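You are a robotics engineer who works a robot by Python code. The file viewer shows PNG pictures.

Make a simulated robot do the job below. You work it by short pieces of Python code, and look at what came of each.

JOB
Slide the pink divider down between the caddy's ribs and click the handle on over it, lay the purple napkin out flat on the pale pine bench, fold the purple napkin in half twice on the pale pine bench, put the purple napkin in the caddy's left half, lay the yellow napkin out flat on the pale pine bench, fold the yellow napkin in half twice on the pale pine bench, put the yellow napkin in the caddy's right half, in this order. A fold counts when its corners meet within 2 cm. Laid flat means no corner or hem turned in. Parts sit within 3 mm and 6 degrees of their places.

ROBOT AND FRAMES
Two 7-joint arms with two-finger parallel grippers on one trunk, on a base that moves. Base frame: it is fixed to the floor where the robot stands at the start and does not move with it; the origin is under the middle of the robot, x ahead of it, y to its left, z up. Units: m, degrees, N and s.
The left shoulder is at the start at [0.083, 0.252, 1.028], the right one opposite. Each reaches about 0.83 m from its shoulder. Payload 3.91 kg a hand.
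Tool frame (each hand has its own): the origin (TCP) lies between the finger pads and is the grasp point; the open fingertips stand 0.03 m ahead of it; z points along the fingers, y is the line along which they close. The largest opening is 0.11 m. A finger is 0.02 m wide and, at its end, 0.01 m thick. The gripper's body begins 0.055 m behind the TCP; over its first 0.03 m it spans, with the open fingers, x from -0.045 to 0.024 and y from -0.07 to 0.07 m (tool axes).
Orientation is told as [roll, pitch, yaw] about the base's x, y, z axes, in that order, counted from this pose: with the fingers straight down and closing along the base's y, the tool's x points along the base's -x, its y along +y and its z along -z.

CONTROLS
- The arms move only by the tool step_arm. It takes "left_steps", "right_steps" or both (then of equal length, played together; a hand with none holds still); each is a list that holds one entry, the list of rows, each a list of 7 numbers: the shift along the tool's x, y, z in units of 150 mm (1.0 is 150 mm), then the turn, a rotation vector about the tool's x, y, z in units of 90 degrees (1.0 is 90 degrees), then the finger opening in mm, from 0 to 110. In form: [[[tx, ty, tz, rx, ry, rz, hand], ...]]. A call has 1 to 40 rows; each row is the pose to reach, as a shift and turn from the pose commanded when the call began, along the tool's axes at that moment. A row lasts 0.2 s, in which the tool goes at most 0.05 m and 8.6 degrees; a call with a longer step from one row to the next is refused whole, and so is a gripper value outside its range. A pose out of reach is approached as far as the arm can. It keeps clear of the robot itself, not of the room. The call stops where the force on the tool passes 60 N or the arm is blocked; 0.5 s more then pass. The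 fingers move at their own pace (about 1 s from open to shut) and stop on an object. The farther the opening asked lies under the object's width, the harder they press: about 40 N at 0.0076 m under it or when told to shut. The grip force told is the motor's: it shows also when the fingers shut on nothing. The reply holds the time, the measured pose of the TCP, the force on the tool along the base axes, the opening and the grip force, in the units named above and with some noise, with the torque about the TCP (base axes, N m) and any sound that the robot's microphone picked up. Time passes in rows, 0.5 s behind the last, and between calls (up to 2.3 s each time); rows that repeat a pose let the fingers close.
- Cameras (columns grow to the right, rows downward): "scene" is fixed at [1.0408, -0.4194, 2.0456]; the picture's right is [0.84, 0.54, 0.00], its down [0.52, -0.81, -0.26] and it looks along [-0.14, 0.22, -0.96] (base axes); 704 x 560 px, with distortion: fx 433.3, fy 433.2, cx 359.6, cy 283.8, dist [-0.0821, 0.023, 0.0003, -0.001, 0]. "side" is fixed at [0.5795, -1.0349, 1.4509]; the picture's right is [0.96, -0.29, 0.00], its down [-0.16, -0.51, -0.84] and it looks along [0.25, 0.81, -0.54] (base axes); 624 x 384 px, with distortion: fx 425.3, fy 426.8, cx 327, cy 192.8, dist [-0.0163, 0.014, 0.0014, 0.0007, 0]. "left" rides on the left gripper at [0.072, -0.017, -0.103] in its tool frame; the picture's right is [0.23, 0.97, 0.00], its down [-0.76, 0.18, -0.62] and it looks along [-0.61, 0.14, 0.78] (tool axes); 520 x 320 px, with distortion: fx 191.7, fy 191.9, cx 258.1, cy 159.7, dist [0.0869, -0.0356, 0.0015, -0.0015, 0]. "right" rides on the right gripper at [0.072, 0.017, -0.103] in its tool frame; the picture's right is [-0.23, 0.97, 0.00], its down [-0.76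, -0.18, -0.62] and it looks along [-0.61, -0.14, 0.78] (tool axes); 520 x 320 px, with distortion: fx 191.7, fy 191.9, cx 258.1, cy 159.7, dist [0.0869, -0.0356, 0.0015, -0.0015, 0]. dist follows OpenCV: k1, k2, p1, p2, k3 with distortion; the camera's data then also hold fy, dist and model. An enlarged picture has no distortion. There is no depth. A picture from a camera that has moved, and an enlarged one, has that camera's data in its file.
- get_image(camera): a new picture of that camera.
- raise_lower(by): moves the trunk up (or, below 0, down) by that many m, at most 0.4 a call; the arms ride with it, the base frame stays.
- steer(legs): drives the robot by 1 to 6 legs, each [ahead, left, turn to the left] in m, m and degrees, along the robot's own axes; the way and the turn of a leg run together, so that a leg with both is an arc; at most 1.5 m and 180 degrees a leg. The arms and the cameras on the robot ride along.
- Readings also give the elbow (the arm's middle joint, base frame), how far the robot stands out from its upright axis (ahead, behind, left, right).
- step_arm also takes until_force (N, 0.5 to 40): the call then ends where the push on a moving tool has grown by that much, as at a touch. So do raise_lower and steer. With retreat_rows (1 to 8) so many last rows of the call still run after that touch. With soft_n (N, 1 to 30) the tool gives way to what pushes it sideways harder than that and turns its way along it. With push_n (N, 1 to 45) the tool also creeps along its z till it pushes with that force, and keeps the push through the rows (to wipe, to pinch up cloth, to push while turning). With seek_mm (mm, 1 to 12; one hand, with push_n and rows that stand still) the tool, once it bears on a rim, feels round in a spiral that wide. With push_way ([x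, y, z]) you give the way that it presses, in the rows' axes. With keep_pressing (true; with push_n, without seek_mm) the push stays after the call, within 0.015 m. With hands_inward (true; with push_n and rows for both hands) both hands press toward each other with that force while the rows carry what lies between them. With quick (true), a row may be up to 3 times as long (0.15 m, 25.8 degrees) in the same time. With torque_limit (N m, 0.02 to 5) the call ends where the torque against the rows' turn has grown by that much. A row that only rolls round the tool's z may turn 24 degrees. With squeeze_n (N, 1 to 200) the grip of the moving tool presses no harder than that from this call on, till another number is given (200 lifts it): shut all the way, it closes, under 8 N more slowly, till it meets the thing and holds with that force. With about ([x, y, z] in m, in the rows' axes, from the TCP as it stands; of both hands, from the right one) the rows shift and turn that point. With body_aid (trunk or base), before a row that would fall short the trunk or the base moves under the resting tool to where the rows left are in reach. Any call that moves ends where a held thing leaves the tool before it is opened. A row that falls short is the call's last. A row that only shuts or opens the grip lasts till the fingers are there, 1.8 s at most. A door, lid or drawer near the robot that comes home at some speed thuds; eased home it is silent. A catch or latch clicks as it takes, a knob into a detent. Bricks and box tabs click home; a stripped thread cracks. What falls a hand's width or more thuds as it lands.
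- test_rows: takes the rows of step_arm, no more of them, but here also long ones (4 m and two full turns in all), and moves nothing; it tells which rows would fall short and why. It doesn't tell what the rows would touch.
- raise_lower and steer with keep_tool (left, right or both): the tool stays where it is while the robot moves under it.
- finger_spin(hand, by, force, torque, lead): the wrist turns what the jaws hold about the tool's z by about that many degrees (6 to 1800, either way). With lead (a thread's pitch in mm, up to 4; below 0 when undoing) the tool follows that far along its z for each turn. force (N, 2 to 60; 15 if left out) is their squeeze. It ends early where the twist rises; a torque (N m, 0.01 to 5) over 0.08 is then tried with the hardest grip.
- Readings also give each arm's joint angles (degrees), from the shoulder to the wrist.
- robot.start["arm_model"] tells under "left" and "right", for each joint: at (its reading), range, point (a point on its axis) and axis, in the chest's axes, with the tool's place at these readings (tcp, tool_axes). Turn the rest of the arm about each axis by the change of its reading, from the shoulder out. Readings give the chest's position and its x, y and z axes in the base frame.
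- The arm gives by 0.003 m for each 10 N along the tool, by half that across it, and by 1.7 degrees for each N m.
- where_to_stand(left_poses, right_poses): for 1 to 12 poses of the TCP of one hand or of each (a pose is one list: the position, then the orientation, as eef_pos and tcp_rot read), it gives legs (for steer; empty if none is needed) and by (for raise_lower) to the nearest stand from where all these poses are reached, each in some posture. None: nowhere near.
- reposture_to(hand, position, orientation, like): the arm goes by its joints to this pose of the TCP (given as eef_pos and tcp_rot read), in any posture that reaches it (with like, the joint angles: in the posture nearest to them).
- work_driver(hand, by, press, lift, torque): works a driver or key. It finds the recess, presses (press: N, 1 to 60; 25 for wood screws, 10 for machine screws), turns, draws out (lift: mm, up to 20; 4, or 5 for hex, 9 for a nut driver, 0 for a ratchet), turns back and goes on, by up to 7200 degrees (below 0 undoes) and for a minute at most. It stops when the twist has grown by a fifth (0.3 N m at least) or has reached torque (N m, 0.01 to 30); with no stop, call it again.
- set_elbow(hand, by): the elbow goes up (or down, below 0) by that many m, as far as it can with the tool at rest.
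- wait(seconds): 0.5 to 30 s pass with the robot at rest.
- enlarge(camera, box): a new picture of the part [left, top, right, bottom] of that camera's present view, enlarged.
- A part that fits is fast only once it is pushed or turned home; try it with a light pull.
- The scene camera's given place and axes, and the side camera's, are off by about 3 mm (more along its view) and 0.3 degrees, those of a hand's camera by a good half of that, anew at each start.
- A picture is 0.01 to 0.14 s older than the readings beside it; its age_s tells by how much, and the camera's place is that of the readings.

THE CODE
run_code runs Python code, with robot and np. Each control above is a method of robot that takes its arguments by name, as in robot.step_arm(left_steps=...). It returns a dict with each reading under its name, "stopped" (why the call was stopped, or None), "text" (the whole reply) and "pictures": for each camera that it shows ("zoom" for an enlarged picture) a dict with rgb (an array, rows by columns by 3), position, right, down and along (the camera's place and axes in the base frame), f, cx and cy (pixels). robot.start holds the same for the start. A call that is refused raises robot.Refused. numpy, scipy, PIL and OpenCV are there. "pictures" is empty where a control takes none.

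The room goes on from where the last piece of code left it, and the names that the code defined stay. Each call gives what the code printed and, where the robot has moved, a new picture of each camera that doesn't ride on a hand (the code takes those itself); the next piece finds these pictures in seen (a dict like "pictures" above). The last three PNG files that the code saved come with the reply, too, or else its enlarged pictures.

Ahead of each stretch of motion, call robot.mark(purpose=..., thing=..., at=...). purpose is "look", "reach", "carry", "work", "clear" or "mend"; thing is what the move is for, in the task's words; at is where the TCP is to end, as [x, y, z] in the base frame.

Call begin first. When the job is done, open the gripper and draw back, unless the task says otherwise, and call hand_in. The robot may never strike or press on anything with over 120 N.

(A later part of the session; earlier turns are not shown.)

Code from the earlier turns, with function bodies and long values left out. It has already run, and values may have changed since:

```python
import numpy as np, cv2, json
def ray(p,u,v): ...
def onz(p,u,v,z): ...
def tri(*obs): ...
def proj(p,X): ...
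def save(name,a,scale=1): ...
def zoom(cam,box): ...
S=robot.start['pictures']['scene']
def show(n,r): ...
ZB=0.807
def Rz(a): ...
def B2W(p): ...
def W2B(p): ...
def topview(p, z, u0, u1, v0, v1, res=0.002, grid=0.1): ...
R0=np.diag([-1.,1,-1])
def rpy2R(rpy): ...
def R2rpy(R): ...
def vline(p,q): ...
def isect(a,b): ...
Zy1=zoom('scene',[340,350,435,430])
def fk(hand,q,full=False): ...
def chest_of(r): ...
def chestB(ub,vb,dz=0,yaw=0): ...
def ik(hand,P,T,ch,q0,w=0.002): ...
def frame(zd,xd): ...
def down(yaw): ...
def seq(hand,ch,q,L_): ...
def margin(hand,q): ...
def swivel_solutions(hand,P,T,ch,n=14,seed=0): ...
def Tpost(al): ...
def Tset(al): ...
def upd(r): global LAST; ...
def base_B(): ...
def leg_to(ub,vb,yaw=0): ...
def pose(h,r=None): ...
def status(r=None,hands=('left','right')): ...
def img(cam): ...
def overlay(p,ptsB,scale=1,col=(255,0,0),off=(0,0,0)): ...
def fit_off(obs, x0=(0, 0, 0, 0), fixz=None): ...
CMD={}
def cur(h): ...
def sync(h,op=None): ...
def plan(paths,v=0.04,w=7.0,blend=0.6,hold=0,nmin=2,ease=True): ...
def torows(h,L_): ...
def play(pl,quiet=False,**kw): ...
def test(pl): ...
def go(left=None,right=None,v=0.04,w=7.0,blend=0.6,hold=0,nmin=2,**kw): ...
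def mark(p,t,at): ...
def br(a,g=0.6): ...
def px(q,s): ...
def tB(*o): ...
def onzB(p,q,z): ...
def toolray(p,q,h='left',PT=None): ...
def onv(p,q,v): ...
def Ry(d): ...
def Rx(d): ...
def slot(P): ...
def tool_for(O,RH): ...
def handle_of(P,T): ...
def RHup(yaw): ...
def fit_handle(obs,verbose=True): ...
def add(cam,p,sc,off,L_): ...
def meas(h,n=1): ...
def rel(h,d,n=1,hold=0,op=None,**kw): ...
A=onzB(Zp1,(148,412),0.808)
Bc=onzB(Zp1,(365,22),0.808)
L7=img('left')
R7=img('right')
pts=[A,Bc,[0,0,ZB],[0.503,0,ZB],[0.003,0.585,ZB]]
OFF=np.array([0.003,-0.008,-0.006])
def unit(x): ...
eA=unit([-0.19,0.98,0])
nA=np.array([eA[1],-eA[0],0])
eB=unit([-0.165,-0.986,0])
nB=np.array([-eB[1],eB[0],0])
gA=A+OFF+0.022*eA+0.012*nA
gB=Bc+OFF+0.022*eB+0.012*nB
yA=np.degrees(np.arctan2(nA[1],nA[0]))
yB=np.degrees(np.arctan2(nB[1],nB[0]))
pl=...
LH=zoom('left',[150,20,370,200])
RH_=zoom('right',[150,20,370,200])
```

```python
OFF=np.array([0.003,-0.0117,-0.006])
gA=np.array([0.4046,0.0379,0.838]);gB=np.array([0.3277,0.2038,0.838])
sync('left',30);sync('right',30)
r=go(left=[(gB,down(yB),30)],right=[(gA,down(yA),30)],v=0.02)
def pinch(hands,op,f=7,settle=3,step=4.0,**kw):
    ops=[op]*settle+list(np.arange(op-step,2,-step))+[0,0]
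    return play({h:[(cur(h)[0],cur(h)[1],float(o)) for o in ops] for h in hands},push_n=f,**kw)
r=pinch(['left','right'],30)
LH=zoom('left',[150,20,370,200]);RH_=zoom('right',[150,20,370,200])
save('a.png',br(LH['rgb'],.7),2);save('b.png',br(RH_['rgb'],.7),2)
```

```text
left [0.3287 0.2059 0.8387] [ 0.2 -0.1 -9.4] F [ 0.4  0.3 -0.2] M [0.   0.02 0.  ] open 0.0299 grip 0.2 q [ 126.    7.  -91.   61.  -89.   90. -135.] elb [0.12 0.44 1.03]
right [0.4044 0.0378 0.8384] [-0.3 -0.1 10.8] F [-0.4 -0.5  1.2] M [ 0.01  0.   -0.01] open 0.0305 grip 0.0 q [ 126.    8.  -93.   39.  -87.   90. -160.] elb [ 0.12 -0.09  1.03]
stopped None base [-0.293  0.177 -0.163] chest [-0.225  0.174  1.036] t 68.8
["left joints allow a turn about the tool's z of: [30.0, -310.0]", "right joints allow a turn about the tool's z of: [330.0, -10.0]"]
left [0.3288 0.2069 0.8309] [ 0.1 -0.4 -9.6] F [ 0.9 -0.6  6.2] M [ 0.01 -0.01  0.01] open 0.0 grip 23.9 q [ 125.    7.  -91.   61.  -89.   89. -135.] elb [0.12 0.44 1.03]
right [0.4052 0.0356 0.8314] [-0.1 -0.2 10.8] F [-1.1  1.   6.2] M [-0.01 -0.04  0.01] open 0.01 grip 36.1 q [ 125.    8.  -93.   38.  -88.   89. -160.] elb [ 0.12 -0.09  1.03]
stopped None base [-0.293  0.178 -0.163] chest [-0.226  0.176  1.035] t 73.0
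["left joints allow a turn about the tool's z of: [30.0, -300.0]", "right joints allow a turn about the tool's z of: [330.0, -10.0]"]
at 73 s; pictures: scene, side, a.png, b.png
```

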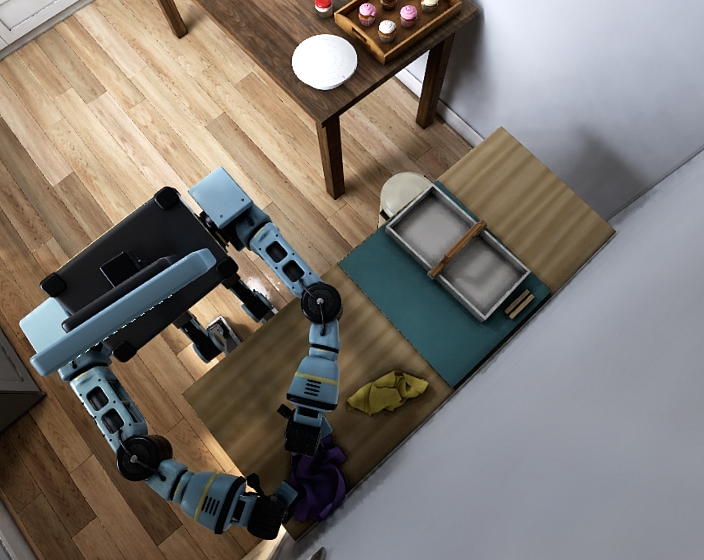

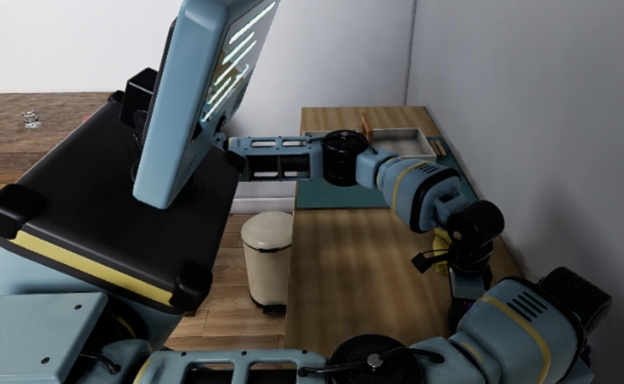

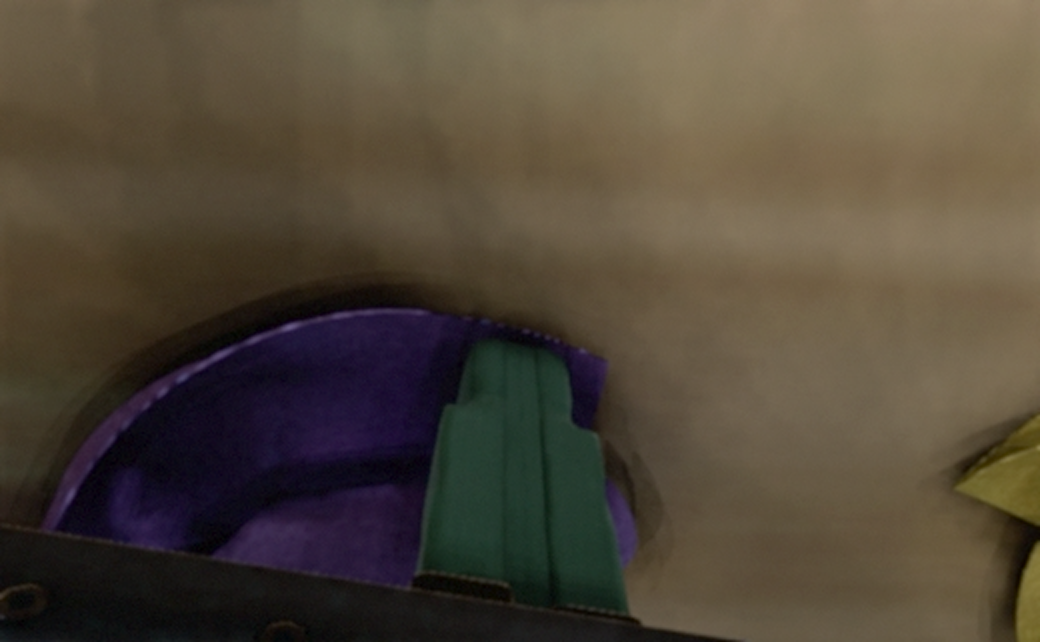

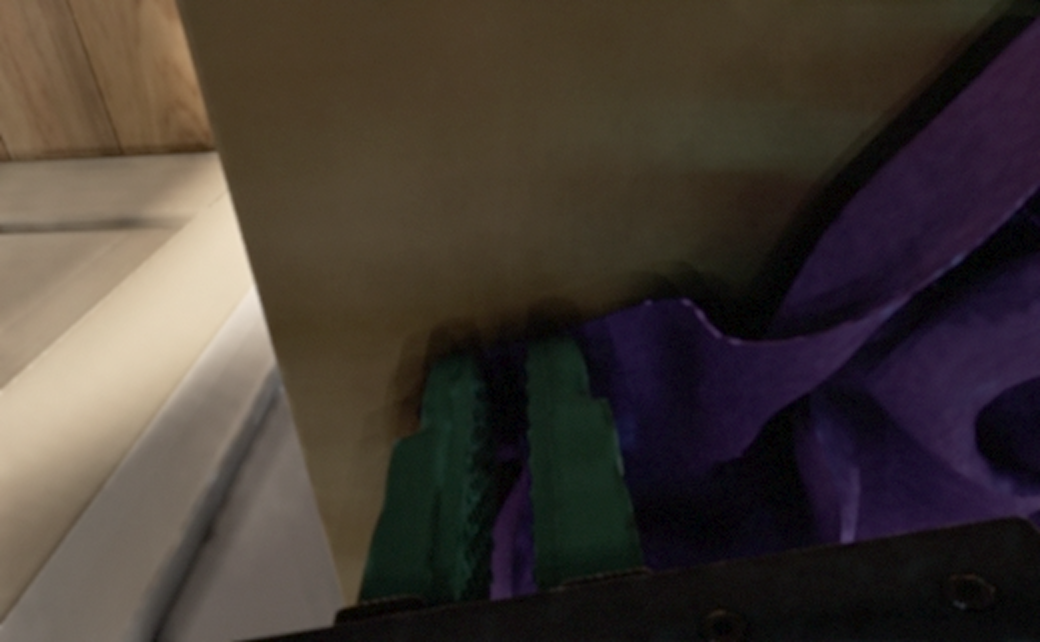

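```python
LI=zoom('left',[220,85,305,165]);RI=zoom('right',[215,85,305,165])
save('a.png',br(LI['rgb'],.5),2);save('b.png',br(RI['rgb'],.45),2)
Zu=zoom('scene',[262,420,372,530]);save('c.png',br(Zu['rgb'],.6),1.3)
```

```text
at 73 s; pictures: a.png, b.png, c.png
```

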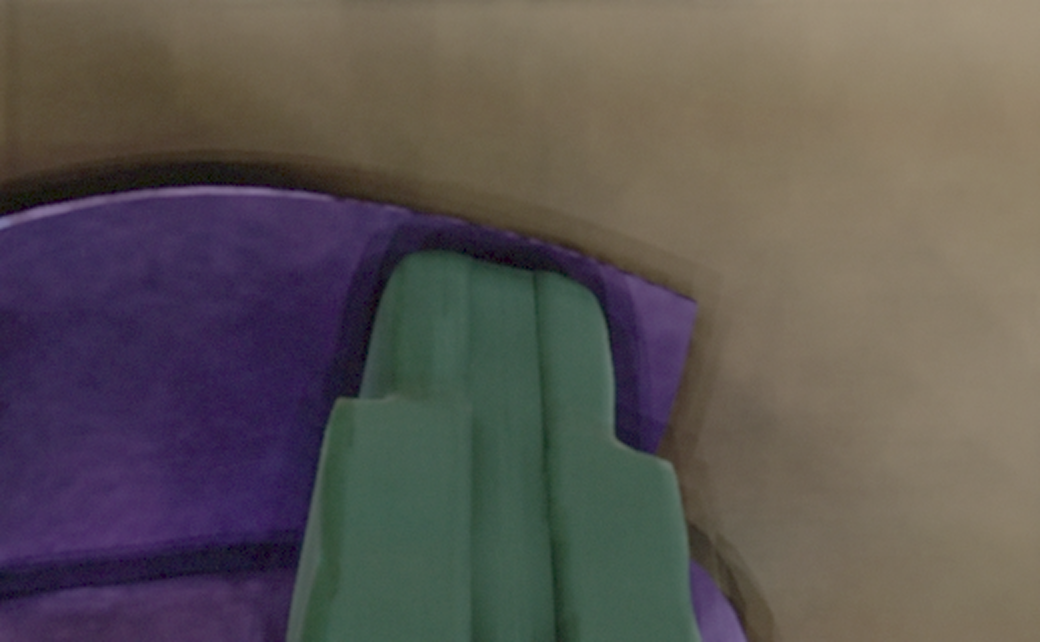

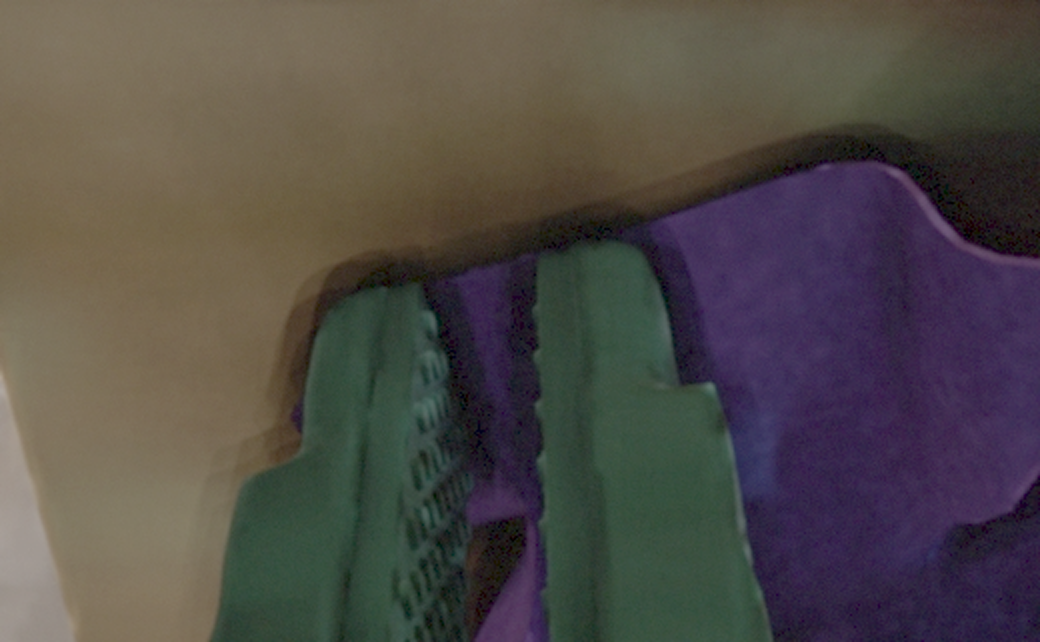

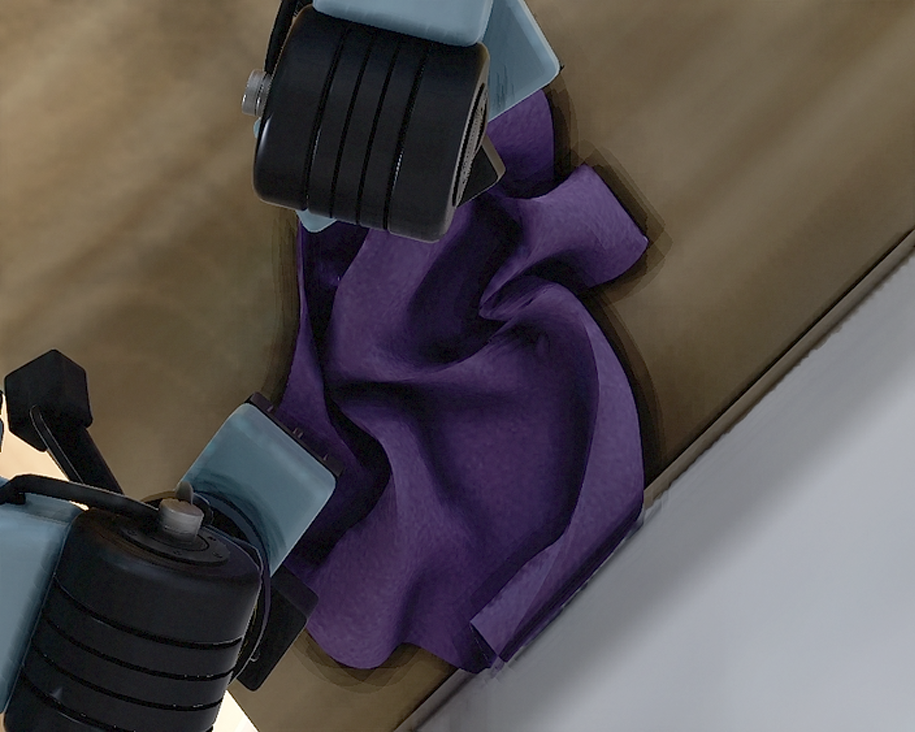

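```python
Bn=onzB(LI,px((698,301),2),0.802);print(Bn,onzB(LI,px((340,197),2),0.802))
Bn=Bn+[-0.0015,-0.0008,0]
opw=66
gB=Bn+(0.005+opw/2000)*eB+0.011*nB
mark('mend','purple napkin',[gB[0],gB[1],0.832])
PL,TL,_=cur('left');PR,TR,_=cur('right')
CMD['left']=(PL,TL,0);CMD['right']=(PR,TR,0)
r=go(left=[(PL+[0,0,0.02],TL,0),([gB[0],gB[1],0.862],down(yB),opw)],right=[(PR+[0,0,0.012],TR,0),(PR+[0,0,0.025],TR,0)],v=0.012,hold=2)
LH=zoom('left',[150,20,370,200]);RI=zoom('right',[200,60,330,175])
save('a.png',br(LH['rgb'],.6),2);save('b.png',br(RI['rgb'],.5),2)
```

```text
[0.3216 0.2259 0.802 ] [0.3131 0.1923 0.802 ]
left [0.3227 0.1856 0.8583] [-0.2  0.  -9.8] F [0.5 0.2 0.8] M [-0.05  0.02  0.03] open 0.0657 grip 0.1 q [ 127.    4.  -90.   59.  -88.   91. -134.] elb [0.13 0.42 1.04]
right [0.405  0.0357 0.8523] [-0.1 -0.1 10.8] F [-0.6  0.2 -0.2] M [-0.02  0.04  0.  ] open 0.0026 grip 5.3 q [ 127.    8.  -92.   38.  -87.   90. -160.] elb [ 0.13 -0.09  1.04]
stopped None base [-0.293  0.178 -0.163] chest [-0.226  0.174  1.035] t 74.7
["left joints allow a turn about the tool's z of: [30.0, -310.0]", "right joints allow a turn about the tool's z of: [330.0, -10.0]"]
at 75 s; pictures: scene, side, a.png, b.png
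```

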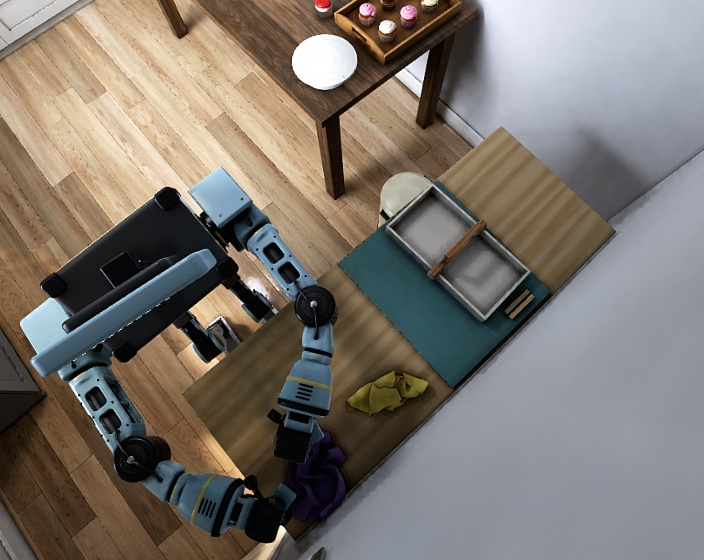

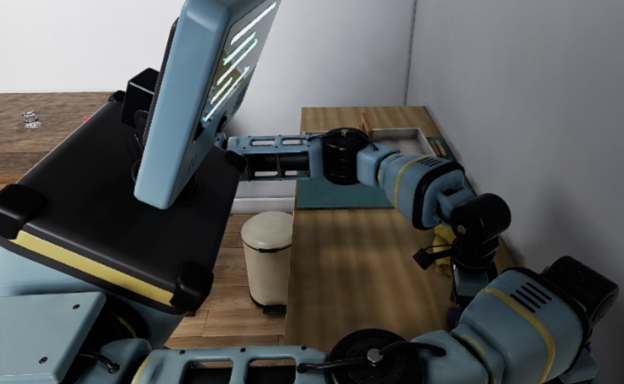

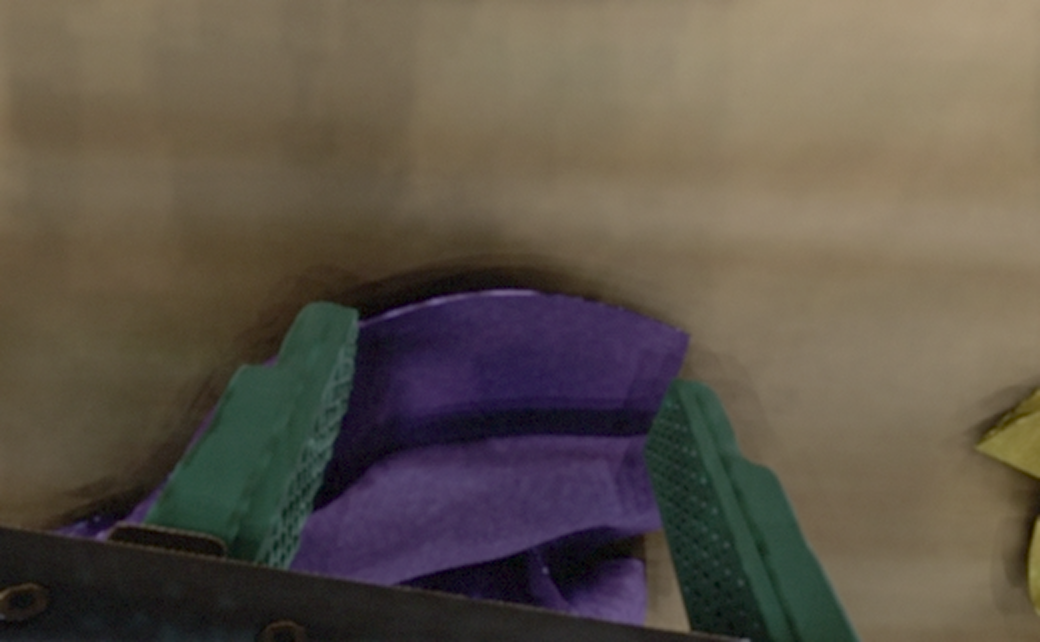

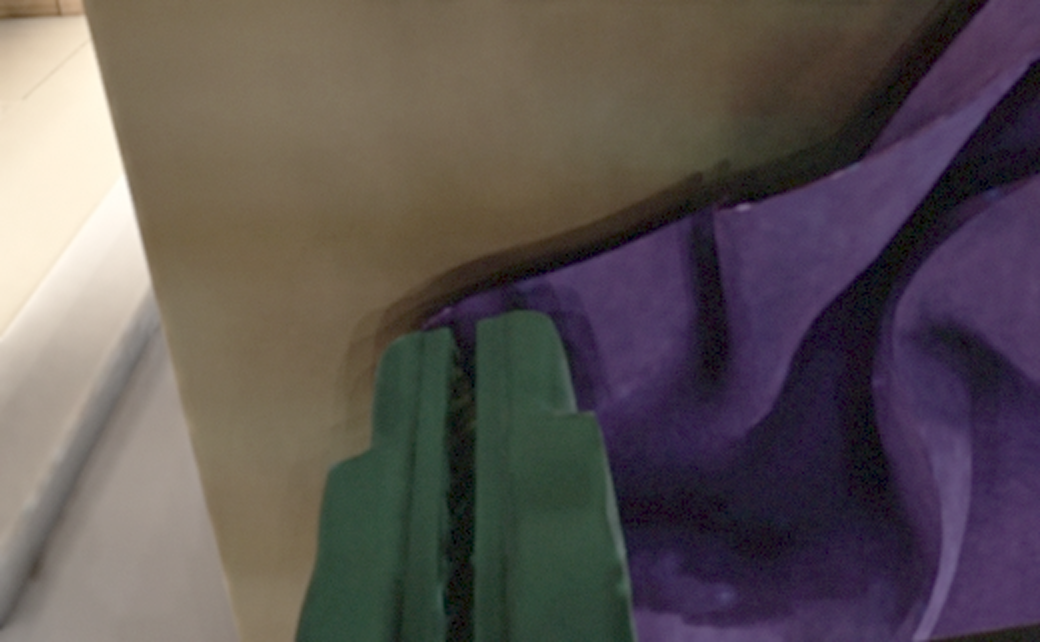

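```python
L8=img('left');R8=img('right')
save('a.png',br(L8['rgb'],.55),2);save('b.png',br(R8['rgb'],.55),2)
print(proj(L8,B2W(pose('right')[0]-[0,0,0.03])))
Zu=zoom('scene',[262,420,372,530]);save('c.png',br(Zu['rgb'],.6),1.3)
```

```text
[[106.2762 188.8854]]
at 75 s; pictures: a.png, b.png, c.png
```

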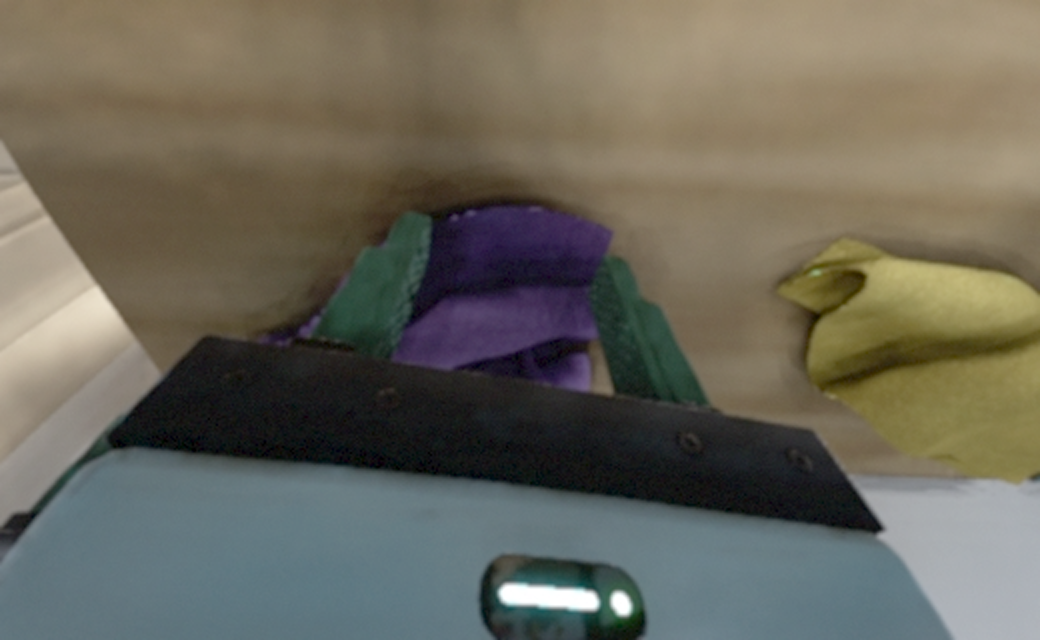

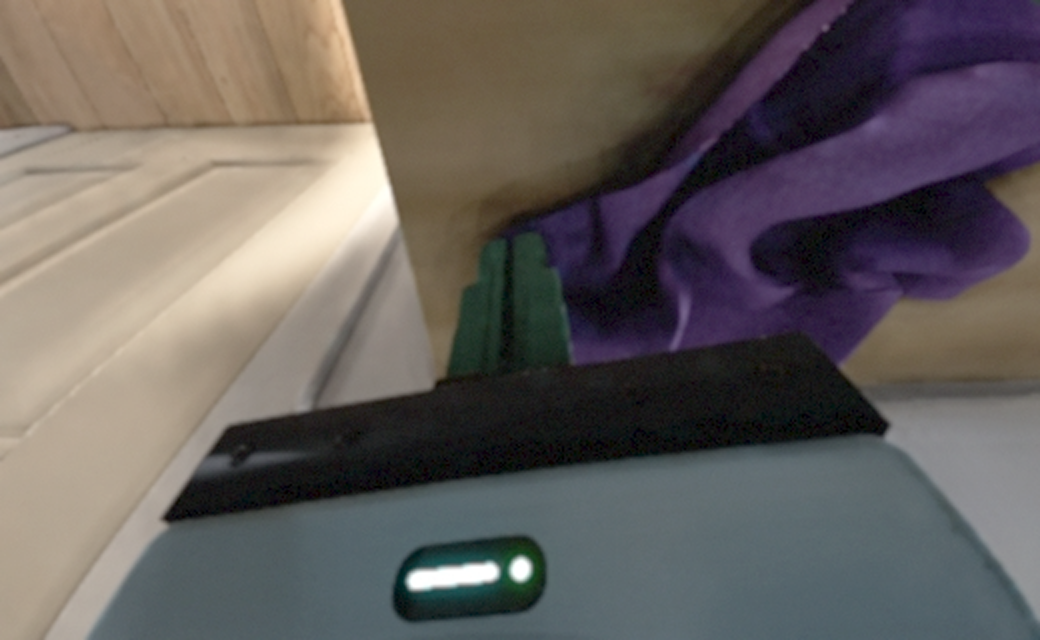

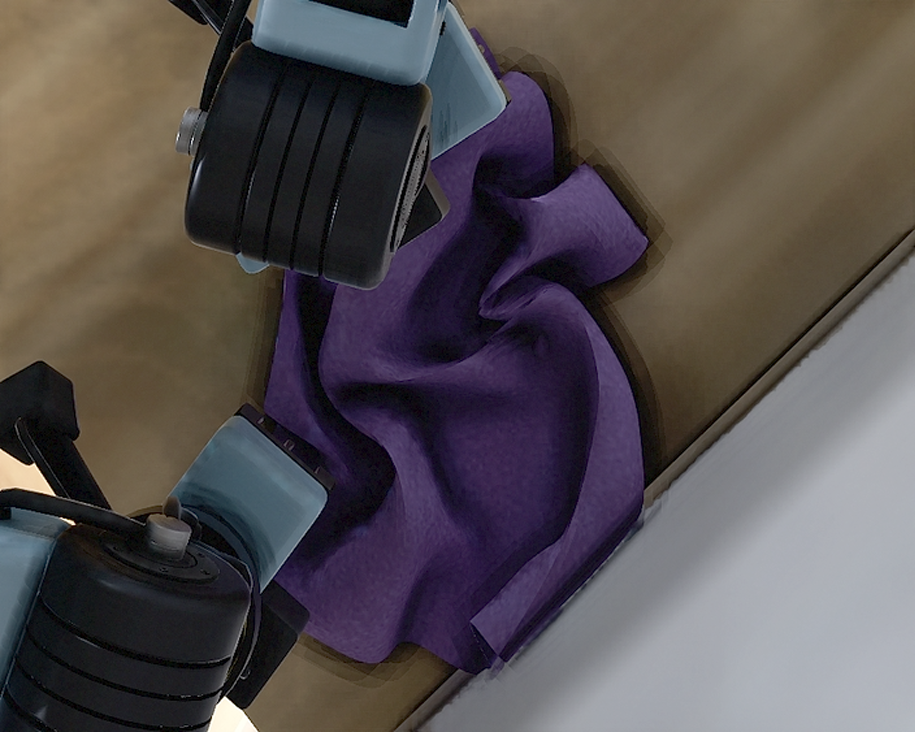

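```python
sync('left',opw)
mark('reach','purple napkin',[gB[0],gB[1],0.832])
r=go(left=[([gB[0],gB[1],0.838],down(yB),opw)],v=0.015)
r=pinch(['left'],opw,f=8,step=6)
status(hands=['right'])
LH=zoom('left',[150,20,370,200]);RI=zoom('right',[200,60,330,175])
save('a.png',br(LH['rgb'],.6),2);save('b.png',br(RI['rgb'],.5),2)
```

```text
left [0.3262 0.186  0.8384] [ 0.1  0.5 -9.3] F [-0.9 -0.1  0. ] M [ 0.02 -0.    0.  ] open 0.0657 grip 0.1 q [ 125.    4.  -91.   58.  -89.   90. -135.] elb [0.12 0.41 1.03]
stopped None base [-0.293  0.177 -0.163] chest [-0.226  0.174  1.035] t 75.6
["left joints allow a turn about the tool's z of: [30.0, -310.0]"]
left [0.3251 0.1855 0.8307] [ 0.1 -0.1 -9.5] F [-1.1 -0.3  7.2] M [-0.02  0.04 -0.01] open 0.0023 grip 39.7 q [ 125.    4.  -91.   59.  -89.   89. -135.] elb [0.12 0.42 1.02]
stopped None base [-0.293  0.177 -0.163] chest [-0.225  0.175  1.035] t 81.0
["left joints allow a turn about the tool's z of: [30.0, -300.0]"]
right [0.4045 0.0356 0.8524] [-0.1 -0.2 10.8] F [ 0.6 -0.2  0.6] M [0.01 0.03 0.04] open 0.0025 grip 5.3 q [ 127.    8.  -92.   38.  -87.   90. -160.] elb [ 0.13 -0.09  1.04]
stopped None base [-0.293  0.177 -0.163] chest [-0.225  0.175  1.035] t 81.0
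at 81 s; pictures: scene, side, a.png, b.png
```

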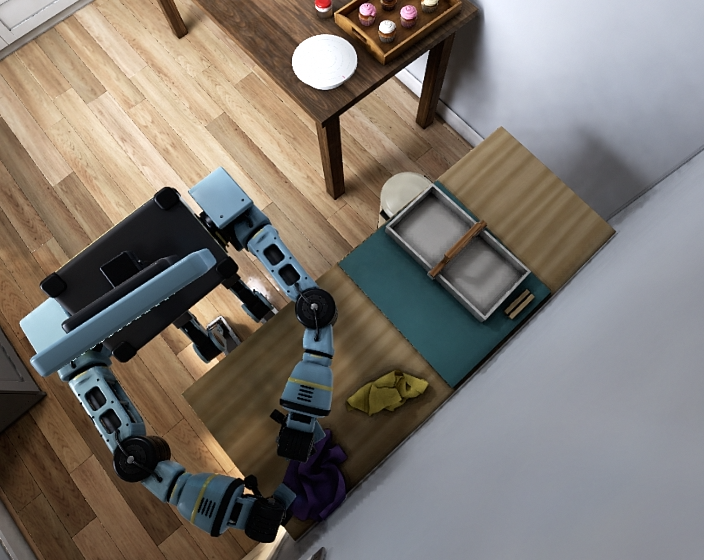

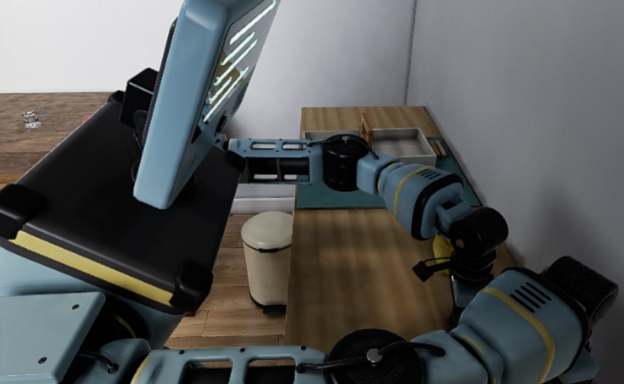

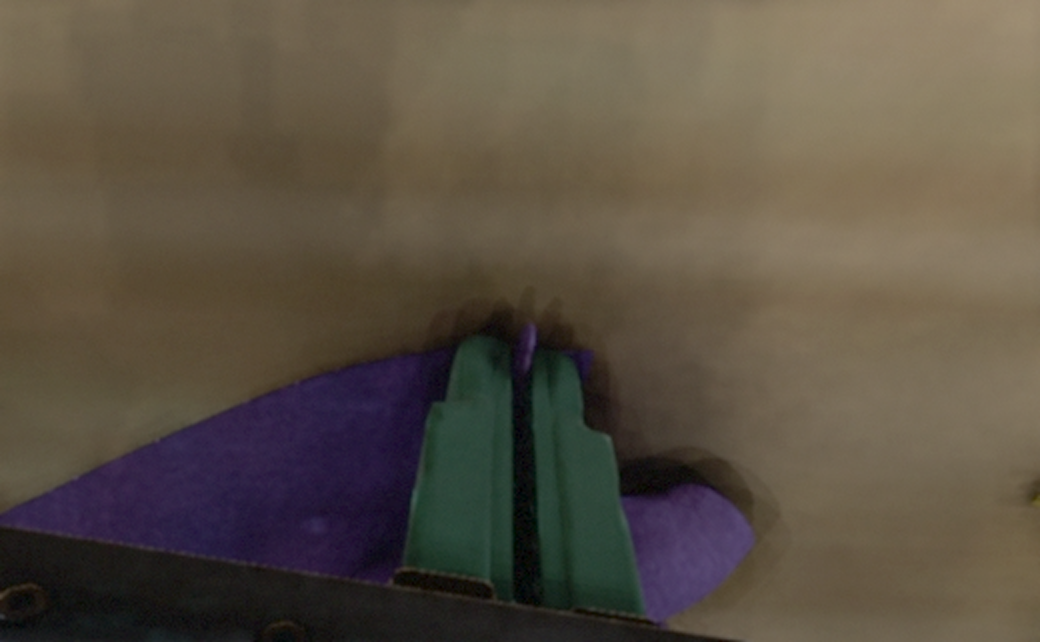

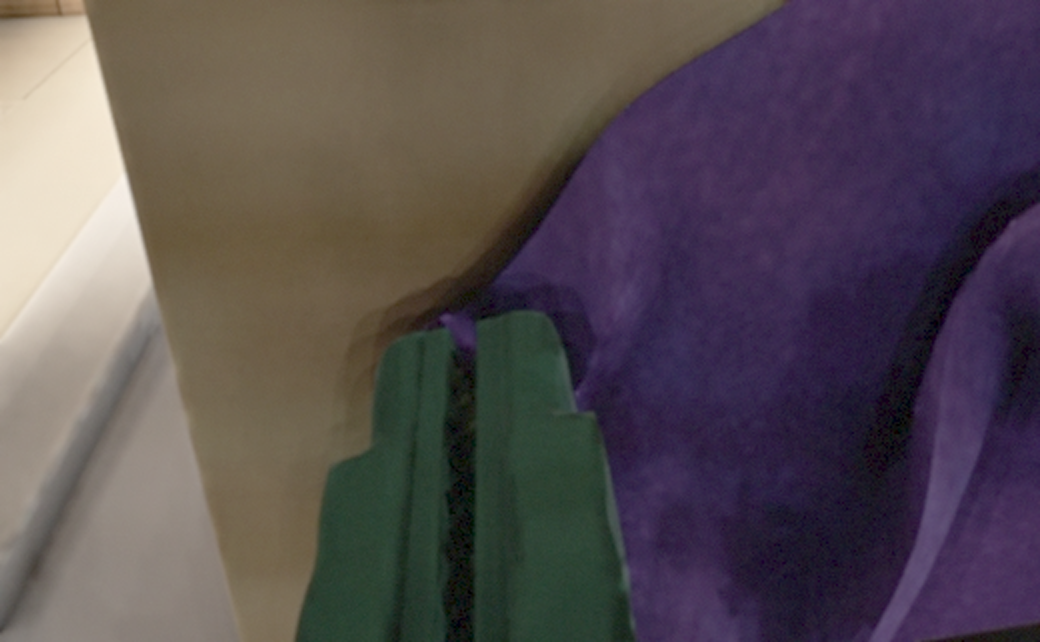

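```python
sync('left',0);sync('right',0)
PL,TL,_=cur('left');PR,TR,_=cur('right')
def tipP(tip,T): return np.array(tip,float)-0.03*T[:,2]
Tu=Ry(-28)@R0
pl=plan({'left':[(PL+[0,0.005,0.05],TL,0),(tipP([0.33,0.235,0.98],Ry(-15)@R0),Ry(-15)@R0,0),(tipP([0.33,0.25,1.10],Tu),Tu,0)],
         'right':[(PR+[-0.01,0.005,0.03],TR,0),(tipP([0.34,0.07,0.98],Ry(-15)@R0),Ry(-15)@R0,0),(tipP([0.33,0.08,1.10],Tu),Tu,0)]},v=[0.02,0.03,0.03]);test(pl)
mark('carry','purple napkin',pl['left'][-1][0])
r=play(pl)
L8=img('left');R8=img('right')
save('a.png',br(np.vstack([L8['rgb'],R8['rgb']]),.6),1.8)
Zu=zoom('side',[400,130,624,384]);save('c.png',br(Zu['rgb'],.6),1.8)
```

```text
14 rows: every row is in reach
left [0.3181 0.251  1.1241] [ -0.1 -27.5  -0.1] F [0.2 0.3 0.1] M [-0.    0.01 -0.02] open 0.0023 grip 40.1 q [ 151.   17.  -81.   75.  -93.   98. -122.] elb [0.08 0.49 1.17]
right [0.3168 0.0796 1.1253] [ -0.2 -27.7   0. ] F [-0.2  0.7  0.3] M [-0.02  0.01  0.  ] open 0.0025 grip 4.9 q [ 153.   20.  -85.   78.  -91.   96. -122.] elb [ 0.07 -0.16  1.18]
stopped None base [-0.293  0.178 -0.163] chest [-0.226  0.174  1.035] t 84.3
["left joints allow a turn about the tool's z of: [50.0, -290.0]", "right joints allow a turn about the tool's z of: [290.0, -50.0]"]
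at 87 s; pictures: scene, side, a.png, c.png
```

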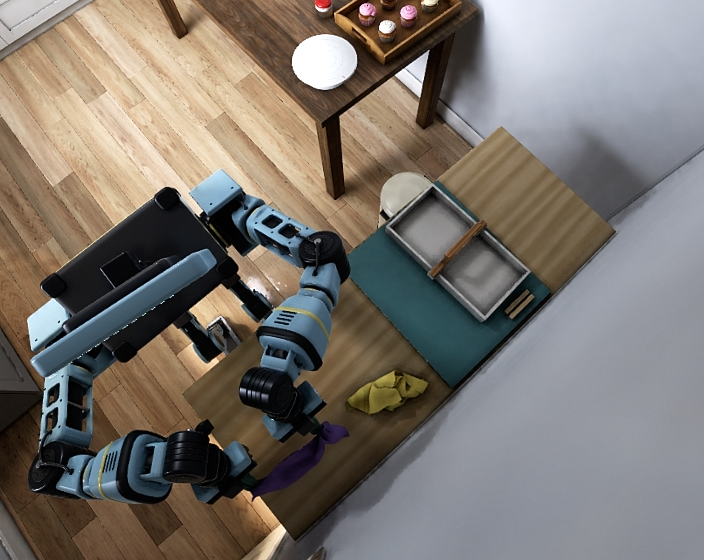

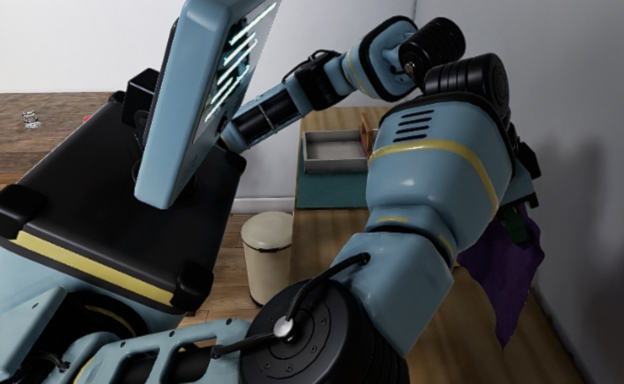

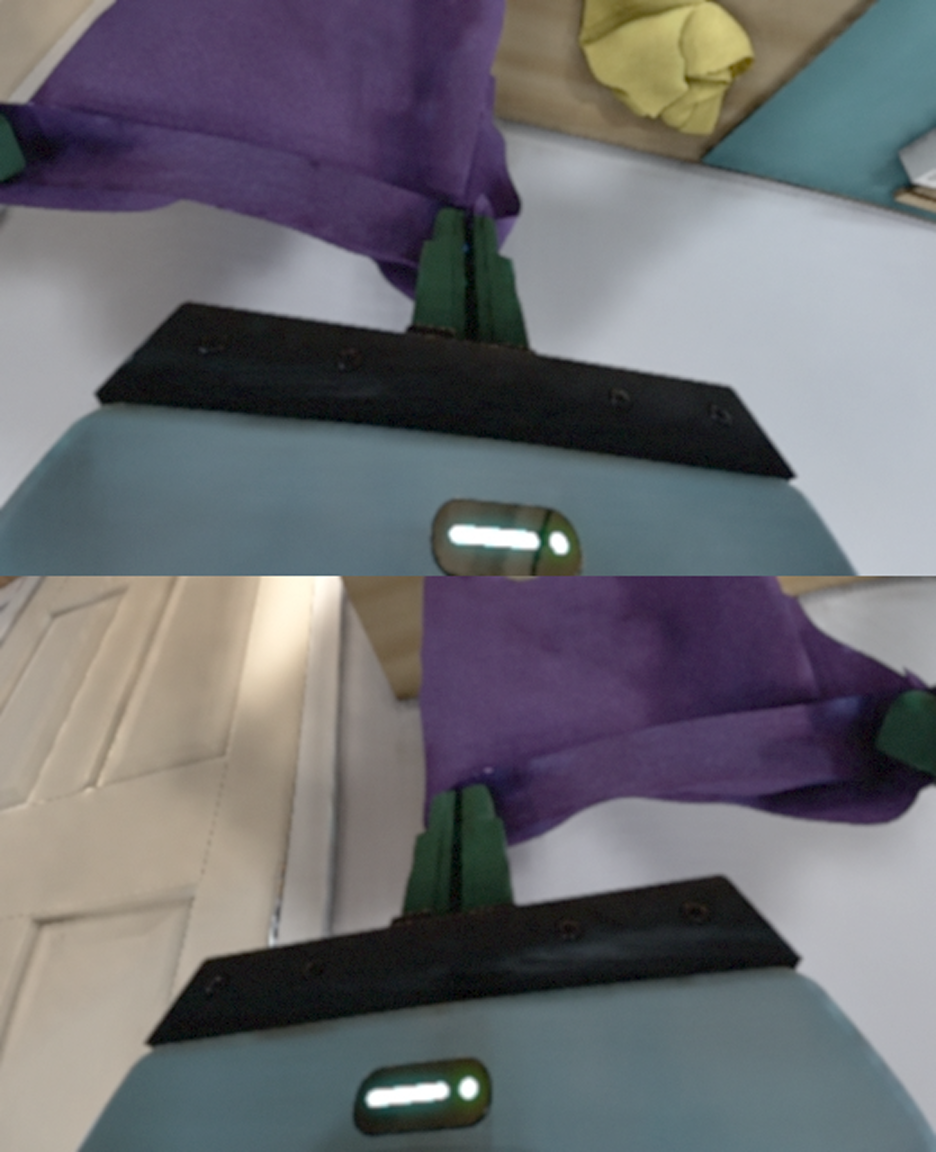

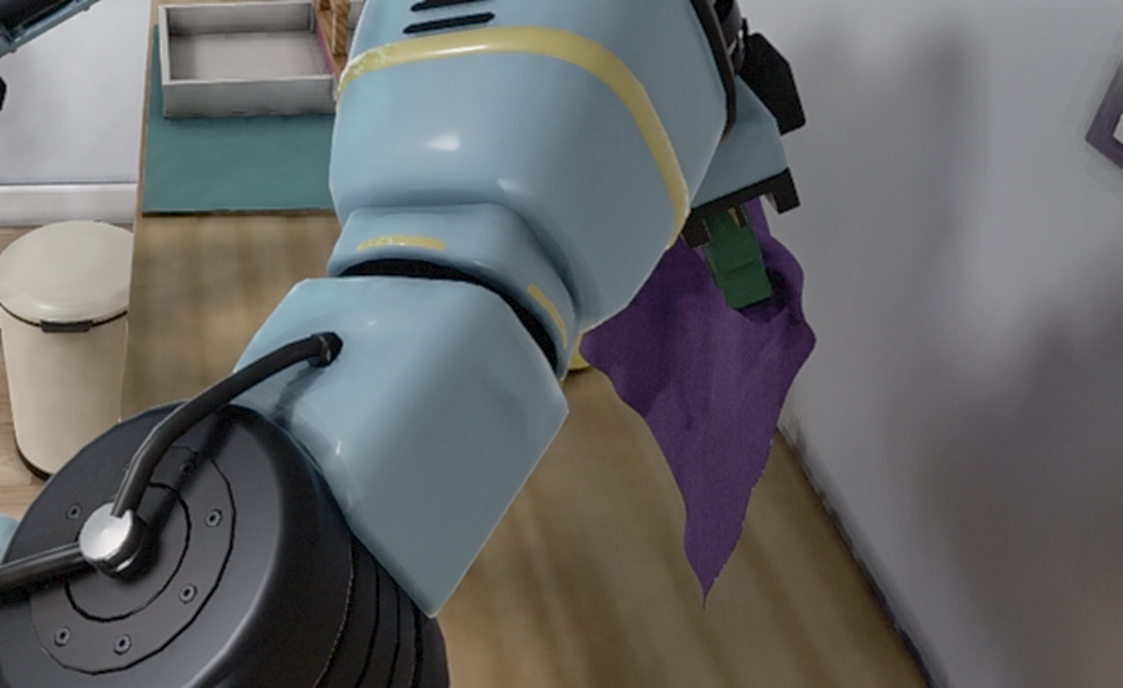

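```python
Zv=zoom('scene',[235,400,365,515]);save('a.png',br(Zv['rgb'],.6),1.5)
o,d=ray(Zu,*px((705,607),1.8));print([np.round(W2B(o+d*(z_-o[2])/d[2]),3).tolist() for z_ in (0.81,0.83,0.85,0.87,0.89)])
o,d=ray(Zu,*px((580,345),1.8));print([np.round(W2B(o+d*(z_-o[2])/d[2]),3).tolist() for z_ in (0.81,0.83,0.85,0.87,0.89)])
```

```text
[[0.391, 0.118, 0.81], [0.381, 0.104, 0.83], [0.371, 0.089, 0.85], [0.361, 0.074, 0.87], [0.351, 0.059, 0.89]]
[[0.382, 0.374, 0.81], [0.372, 0.352, 0.83], [0.362, 0.329, 0.85], [0.352, 0.306, 0.87], [0.343, 0.283, 0.89]]
at 88 s; pictures: a.png
```

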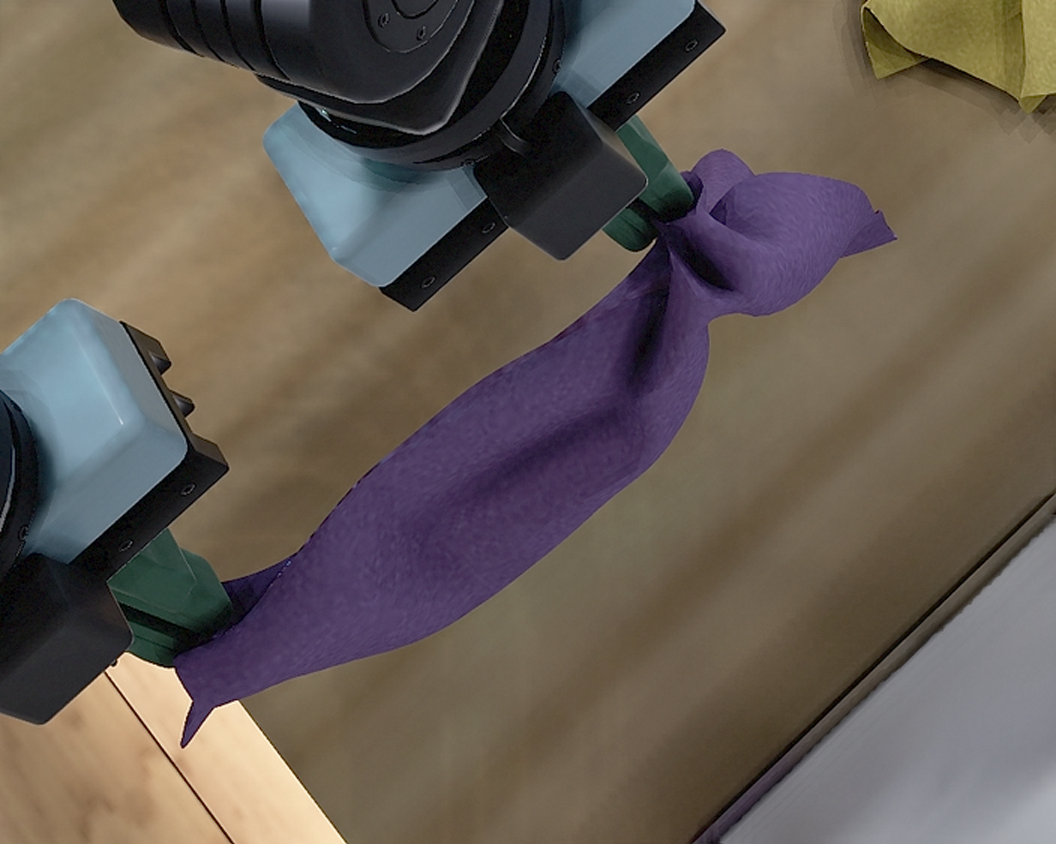

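```python
def both(tips,sep,Ts):
    return {'left':[(tipP([u,v+sep/2,z],T),T,0) for (u,v,z),T in zip(tips,Ts)],'right':[(tipP([u,v-sep/2,z],T),T,0) for (u,v,z),T in zip(tips,Ts)]}
sync('left',0);sync('right',0)
tips=[(0.345,0.14,1.055),(0.30,0.135,1.005),(0.20,0.135,0.905),(0.11,0.135,0.835),(0.055,0.135,0.809)]
Ts=[Tu,Ry(-25)@R0,Ry(-14)@R0,Ry(-4)@R0,R0]
pl=plan(both(tips,0.173,Ts),v=[0.025,0.025,0.025,0.025,0.018]);test(pl)
mark('work','purple napkin',pl['left'][-1][0])
r=play(pl)
def look_top(name='top.png',u0=-0.06,u1=0.52,v0=-0.06,v1=0.62,res=0.0007,z=0.809,g=.7):
    c=proj(S,[B2W([u,v,z]) for u in (u0,u1) for v in (v0,v1)])
    box=[max(0,c[:,0].min()),max(0,c[:,1].min()),min(704,c[:,0].max()),min(560,c[:,1].max())]
    p=zoom('scene',box);save(name,br(topview(p,z,u0,u1,v0,v1,res,0.05),g));return p
Zw=look_top()
L8=img('left');R8=img('right')
save('a.png',br(np.vstack([L8['rgb'],R8['rgb']]),.6),1.8)
```

```text
20 rows: every row is in reach
left [0.0565 0.2197 0.8383] [ 0.1 -0.1  0.1] F [ 0.8 -0.8  1.7] M [-0.01 -0.05 -0.01] open 0.0023 grip 39.7 q [127.  22. -91. 128. -88.  89. -74.] elb [0.11 0.52 1.04]
right [0.0552 0.0504 0.8371] [ 0.  -0.4  0. ] F [0.1 0.  1. ] M [ 0.02 -0.02  0.01] open 0.002 grip 4.7 q [130.  38. -94. 137. -88.  86. -81.] elb [ 0.07 -0.26  1.05]
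stopped None base [-0.293  0.177 -0.163] chest [-0.225  0.175  1.034] t 92.3
["left joints allow a turn about the tool's z of: [90.0, -240.0]", "right joints allow a turn about the tool's z of: [250.0, -90.0]"]
at 92 s; pictures: scene, side, top.png, a.png
```

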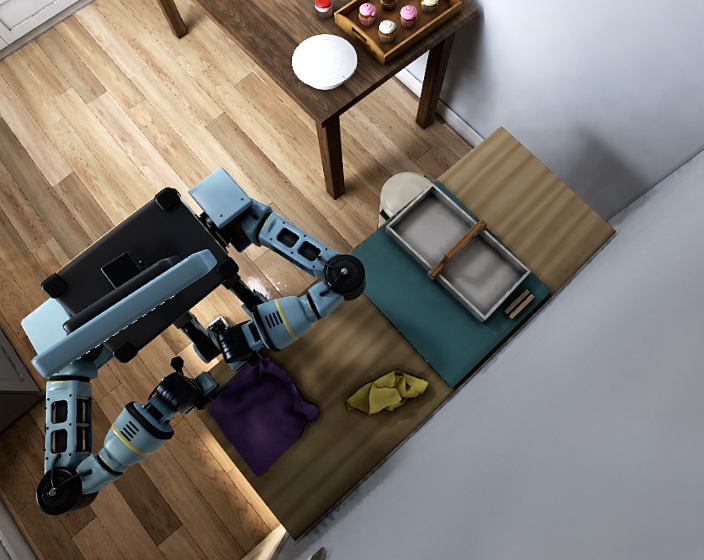

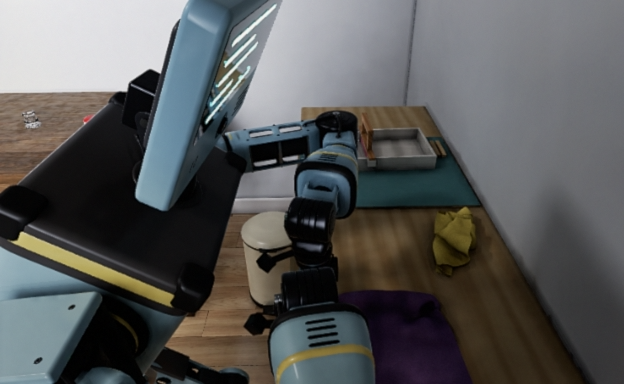

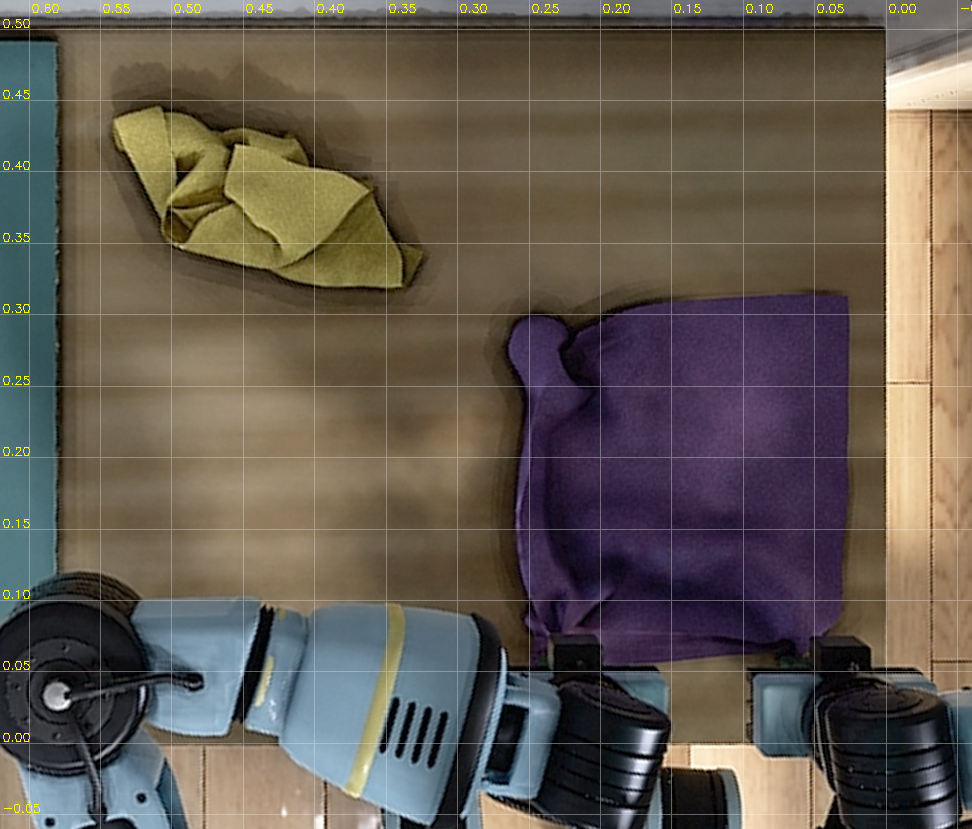

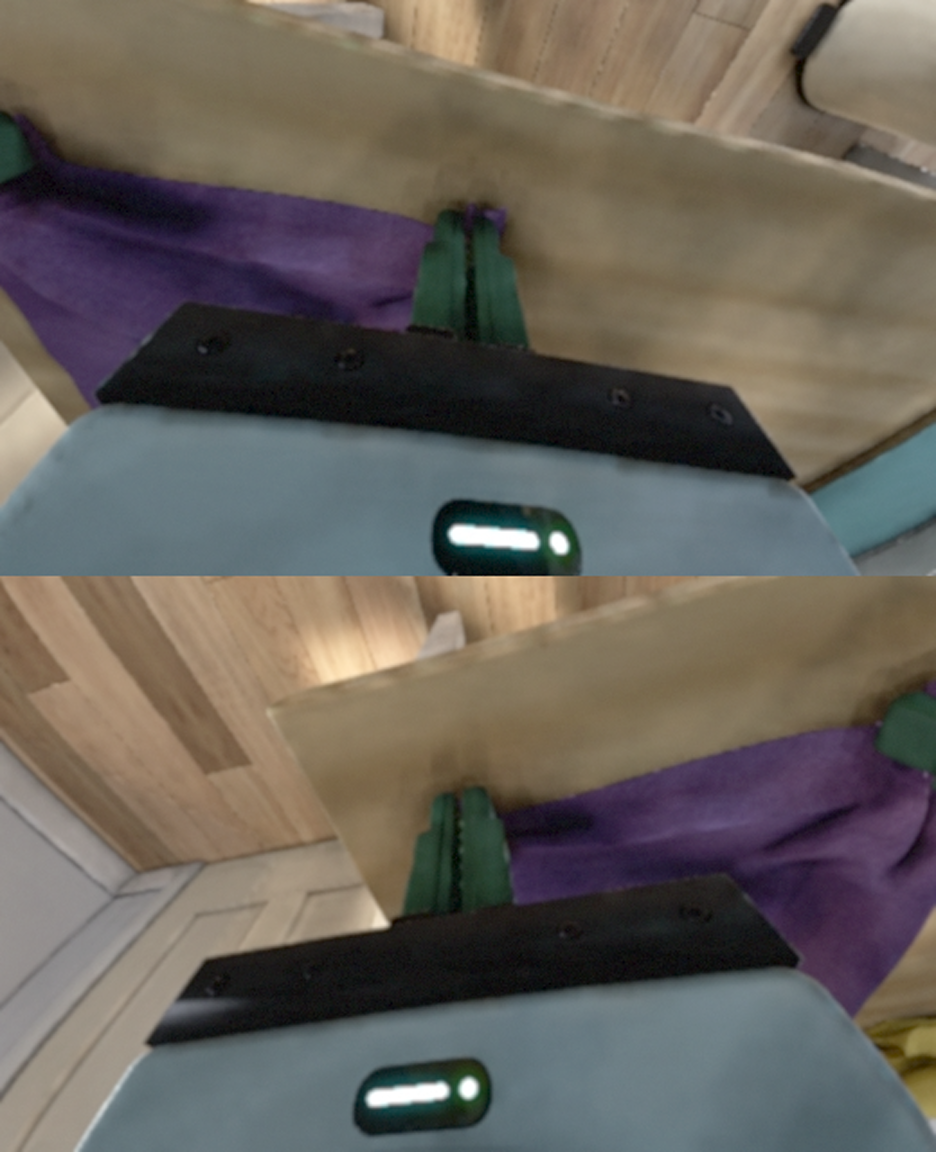

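```python
Zx=zoom('scene',[235,345,330,440]);save('a.png',br(Zx['rgb'],.5),1.5)
Zy=zoom('side',[330,270,470,384]);save('b.png',br(Zy['rgb'],.5),1.6)
RI=zoom('right',[400,60,520,260]);save('c.png',br(RI['rgb'],.55),2)
```

```text
at 92 s; pictures: a.png, b.png, c.png
```

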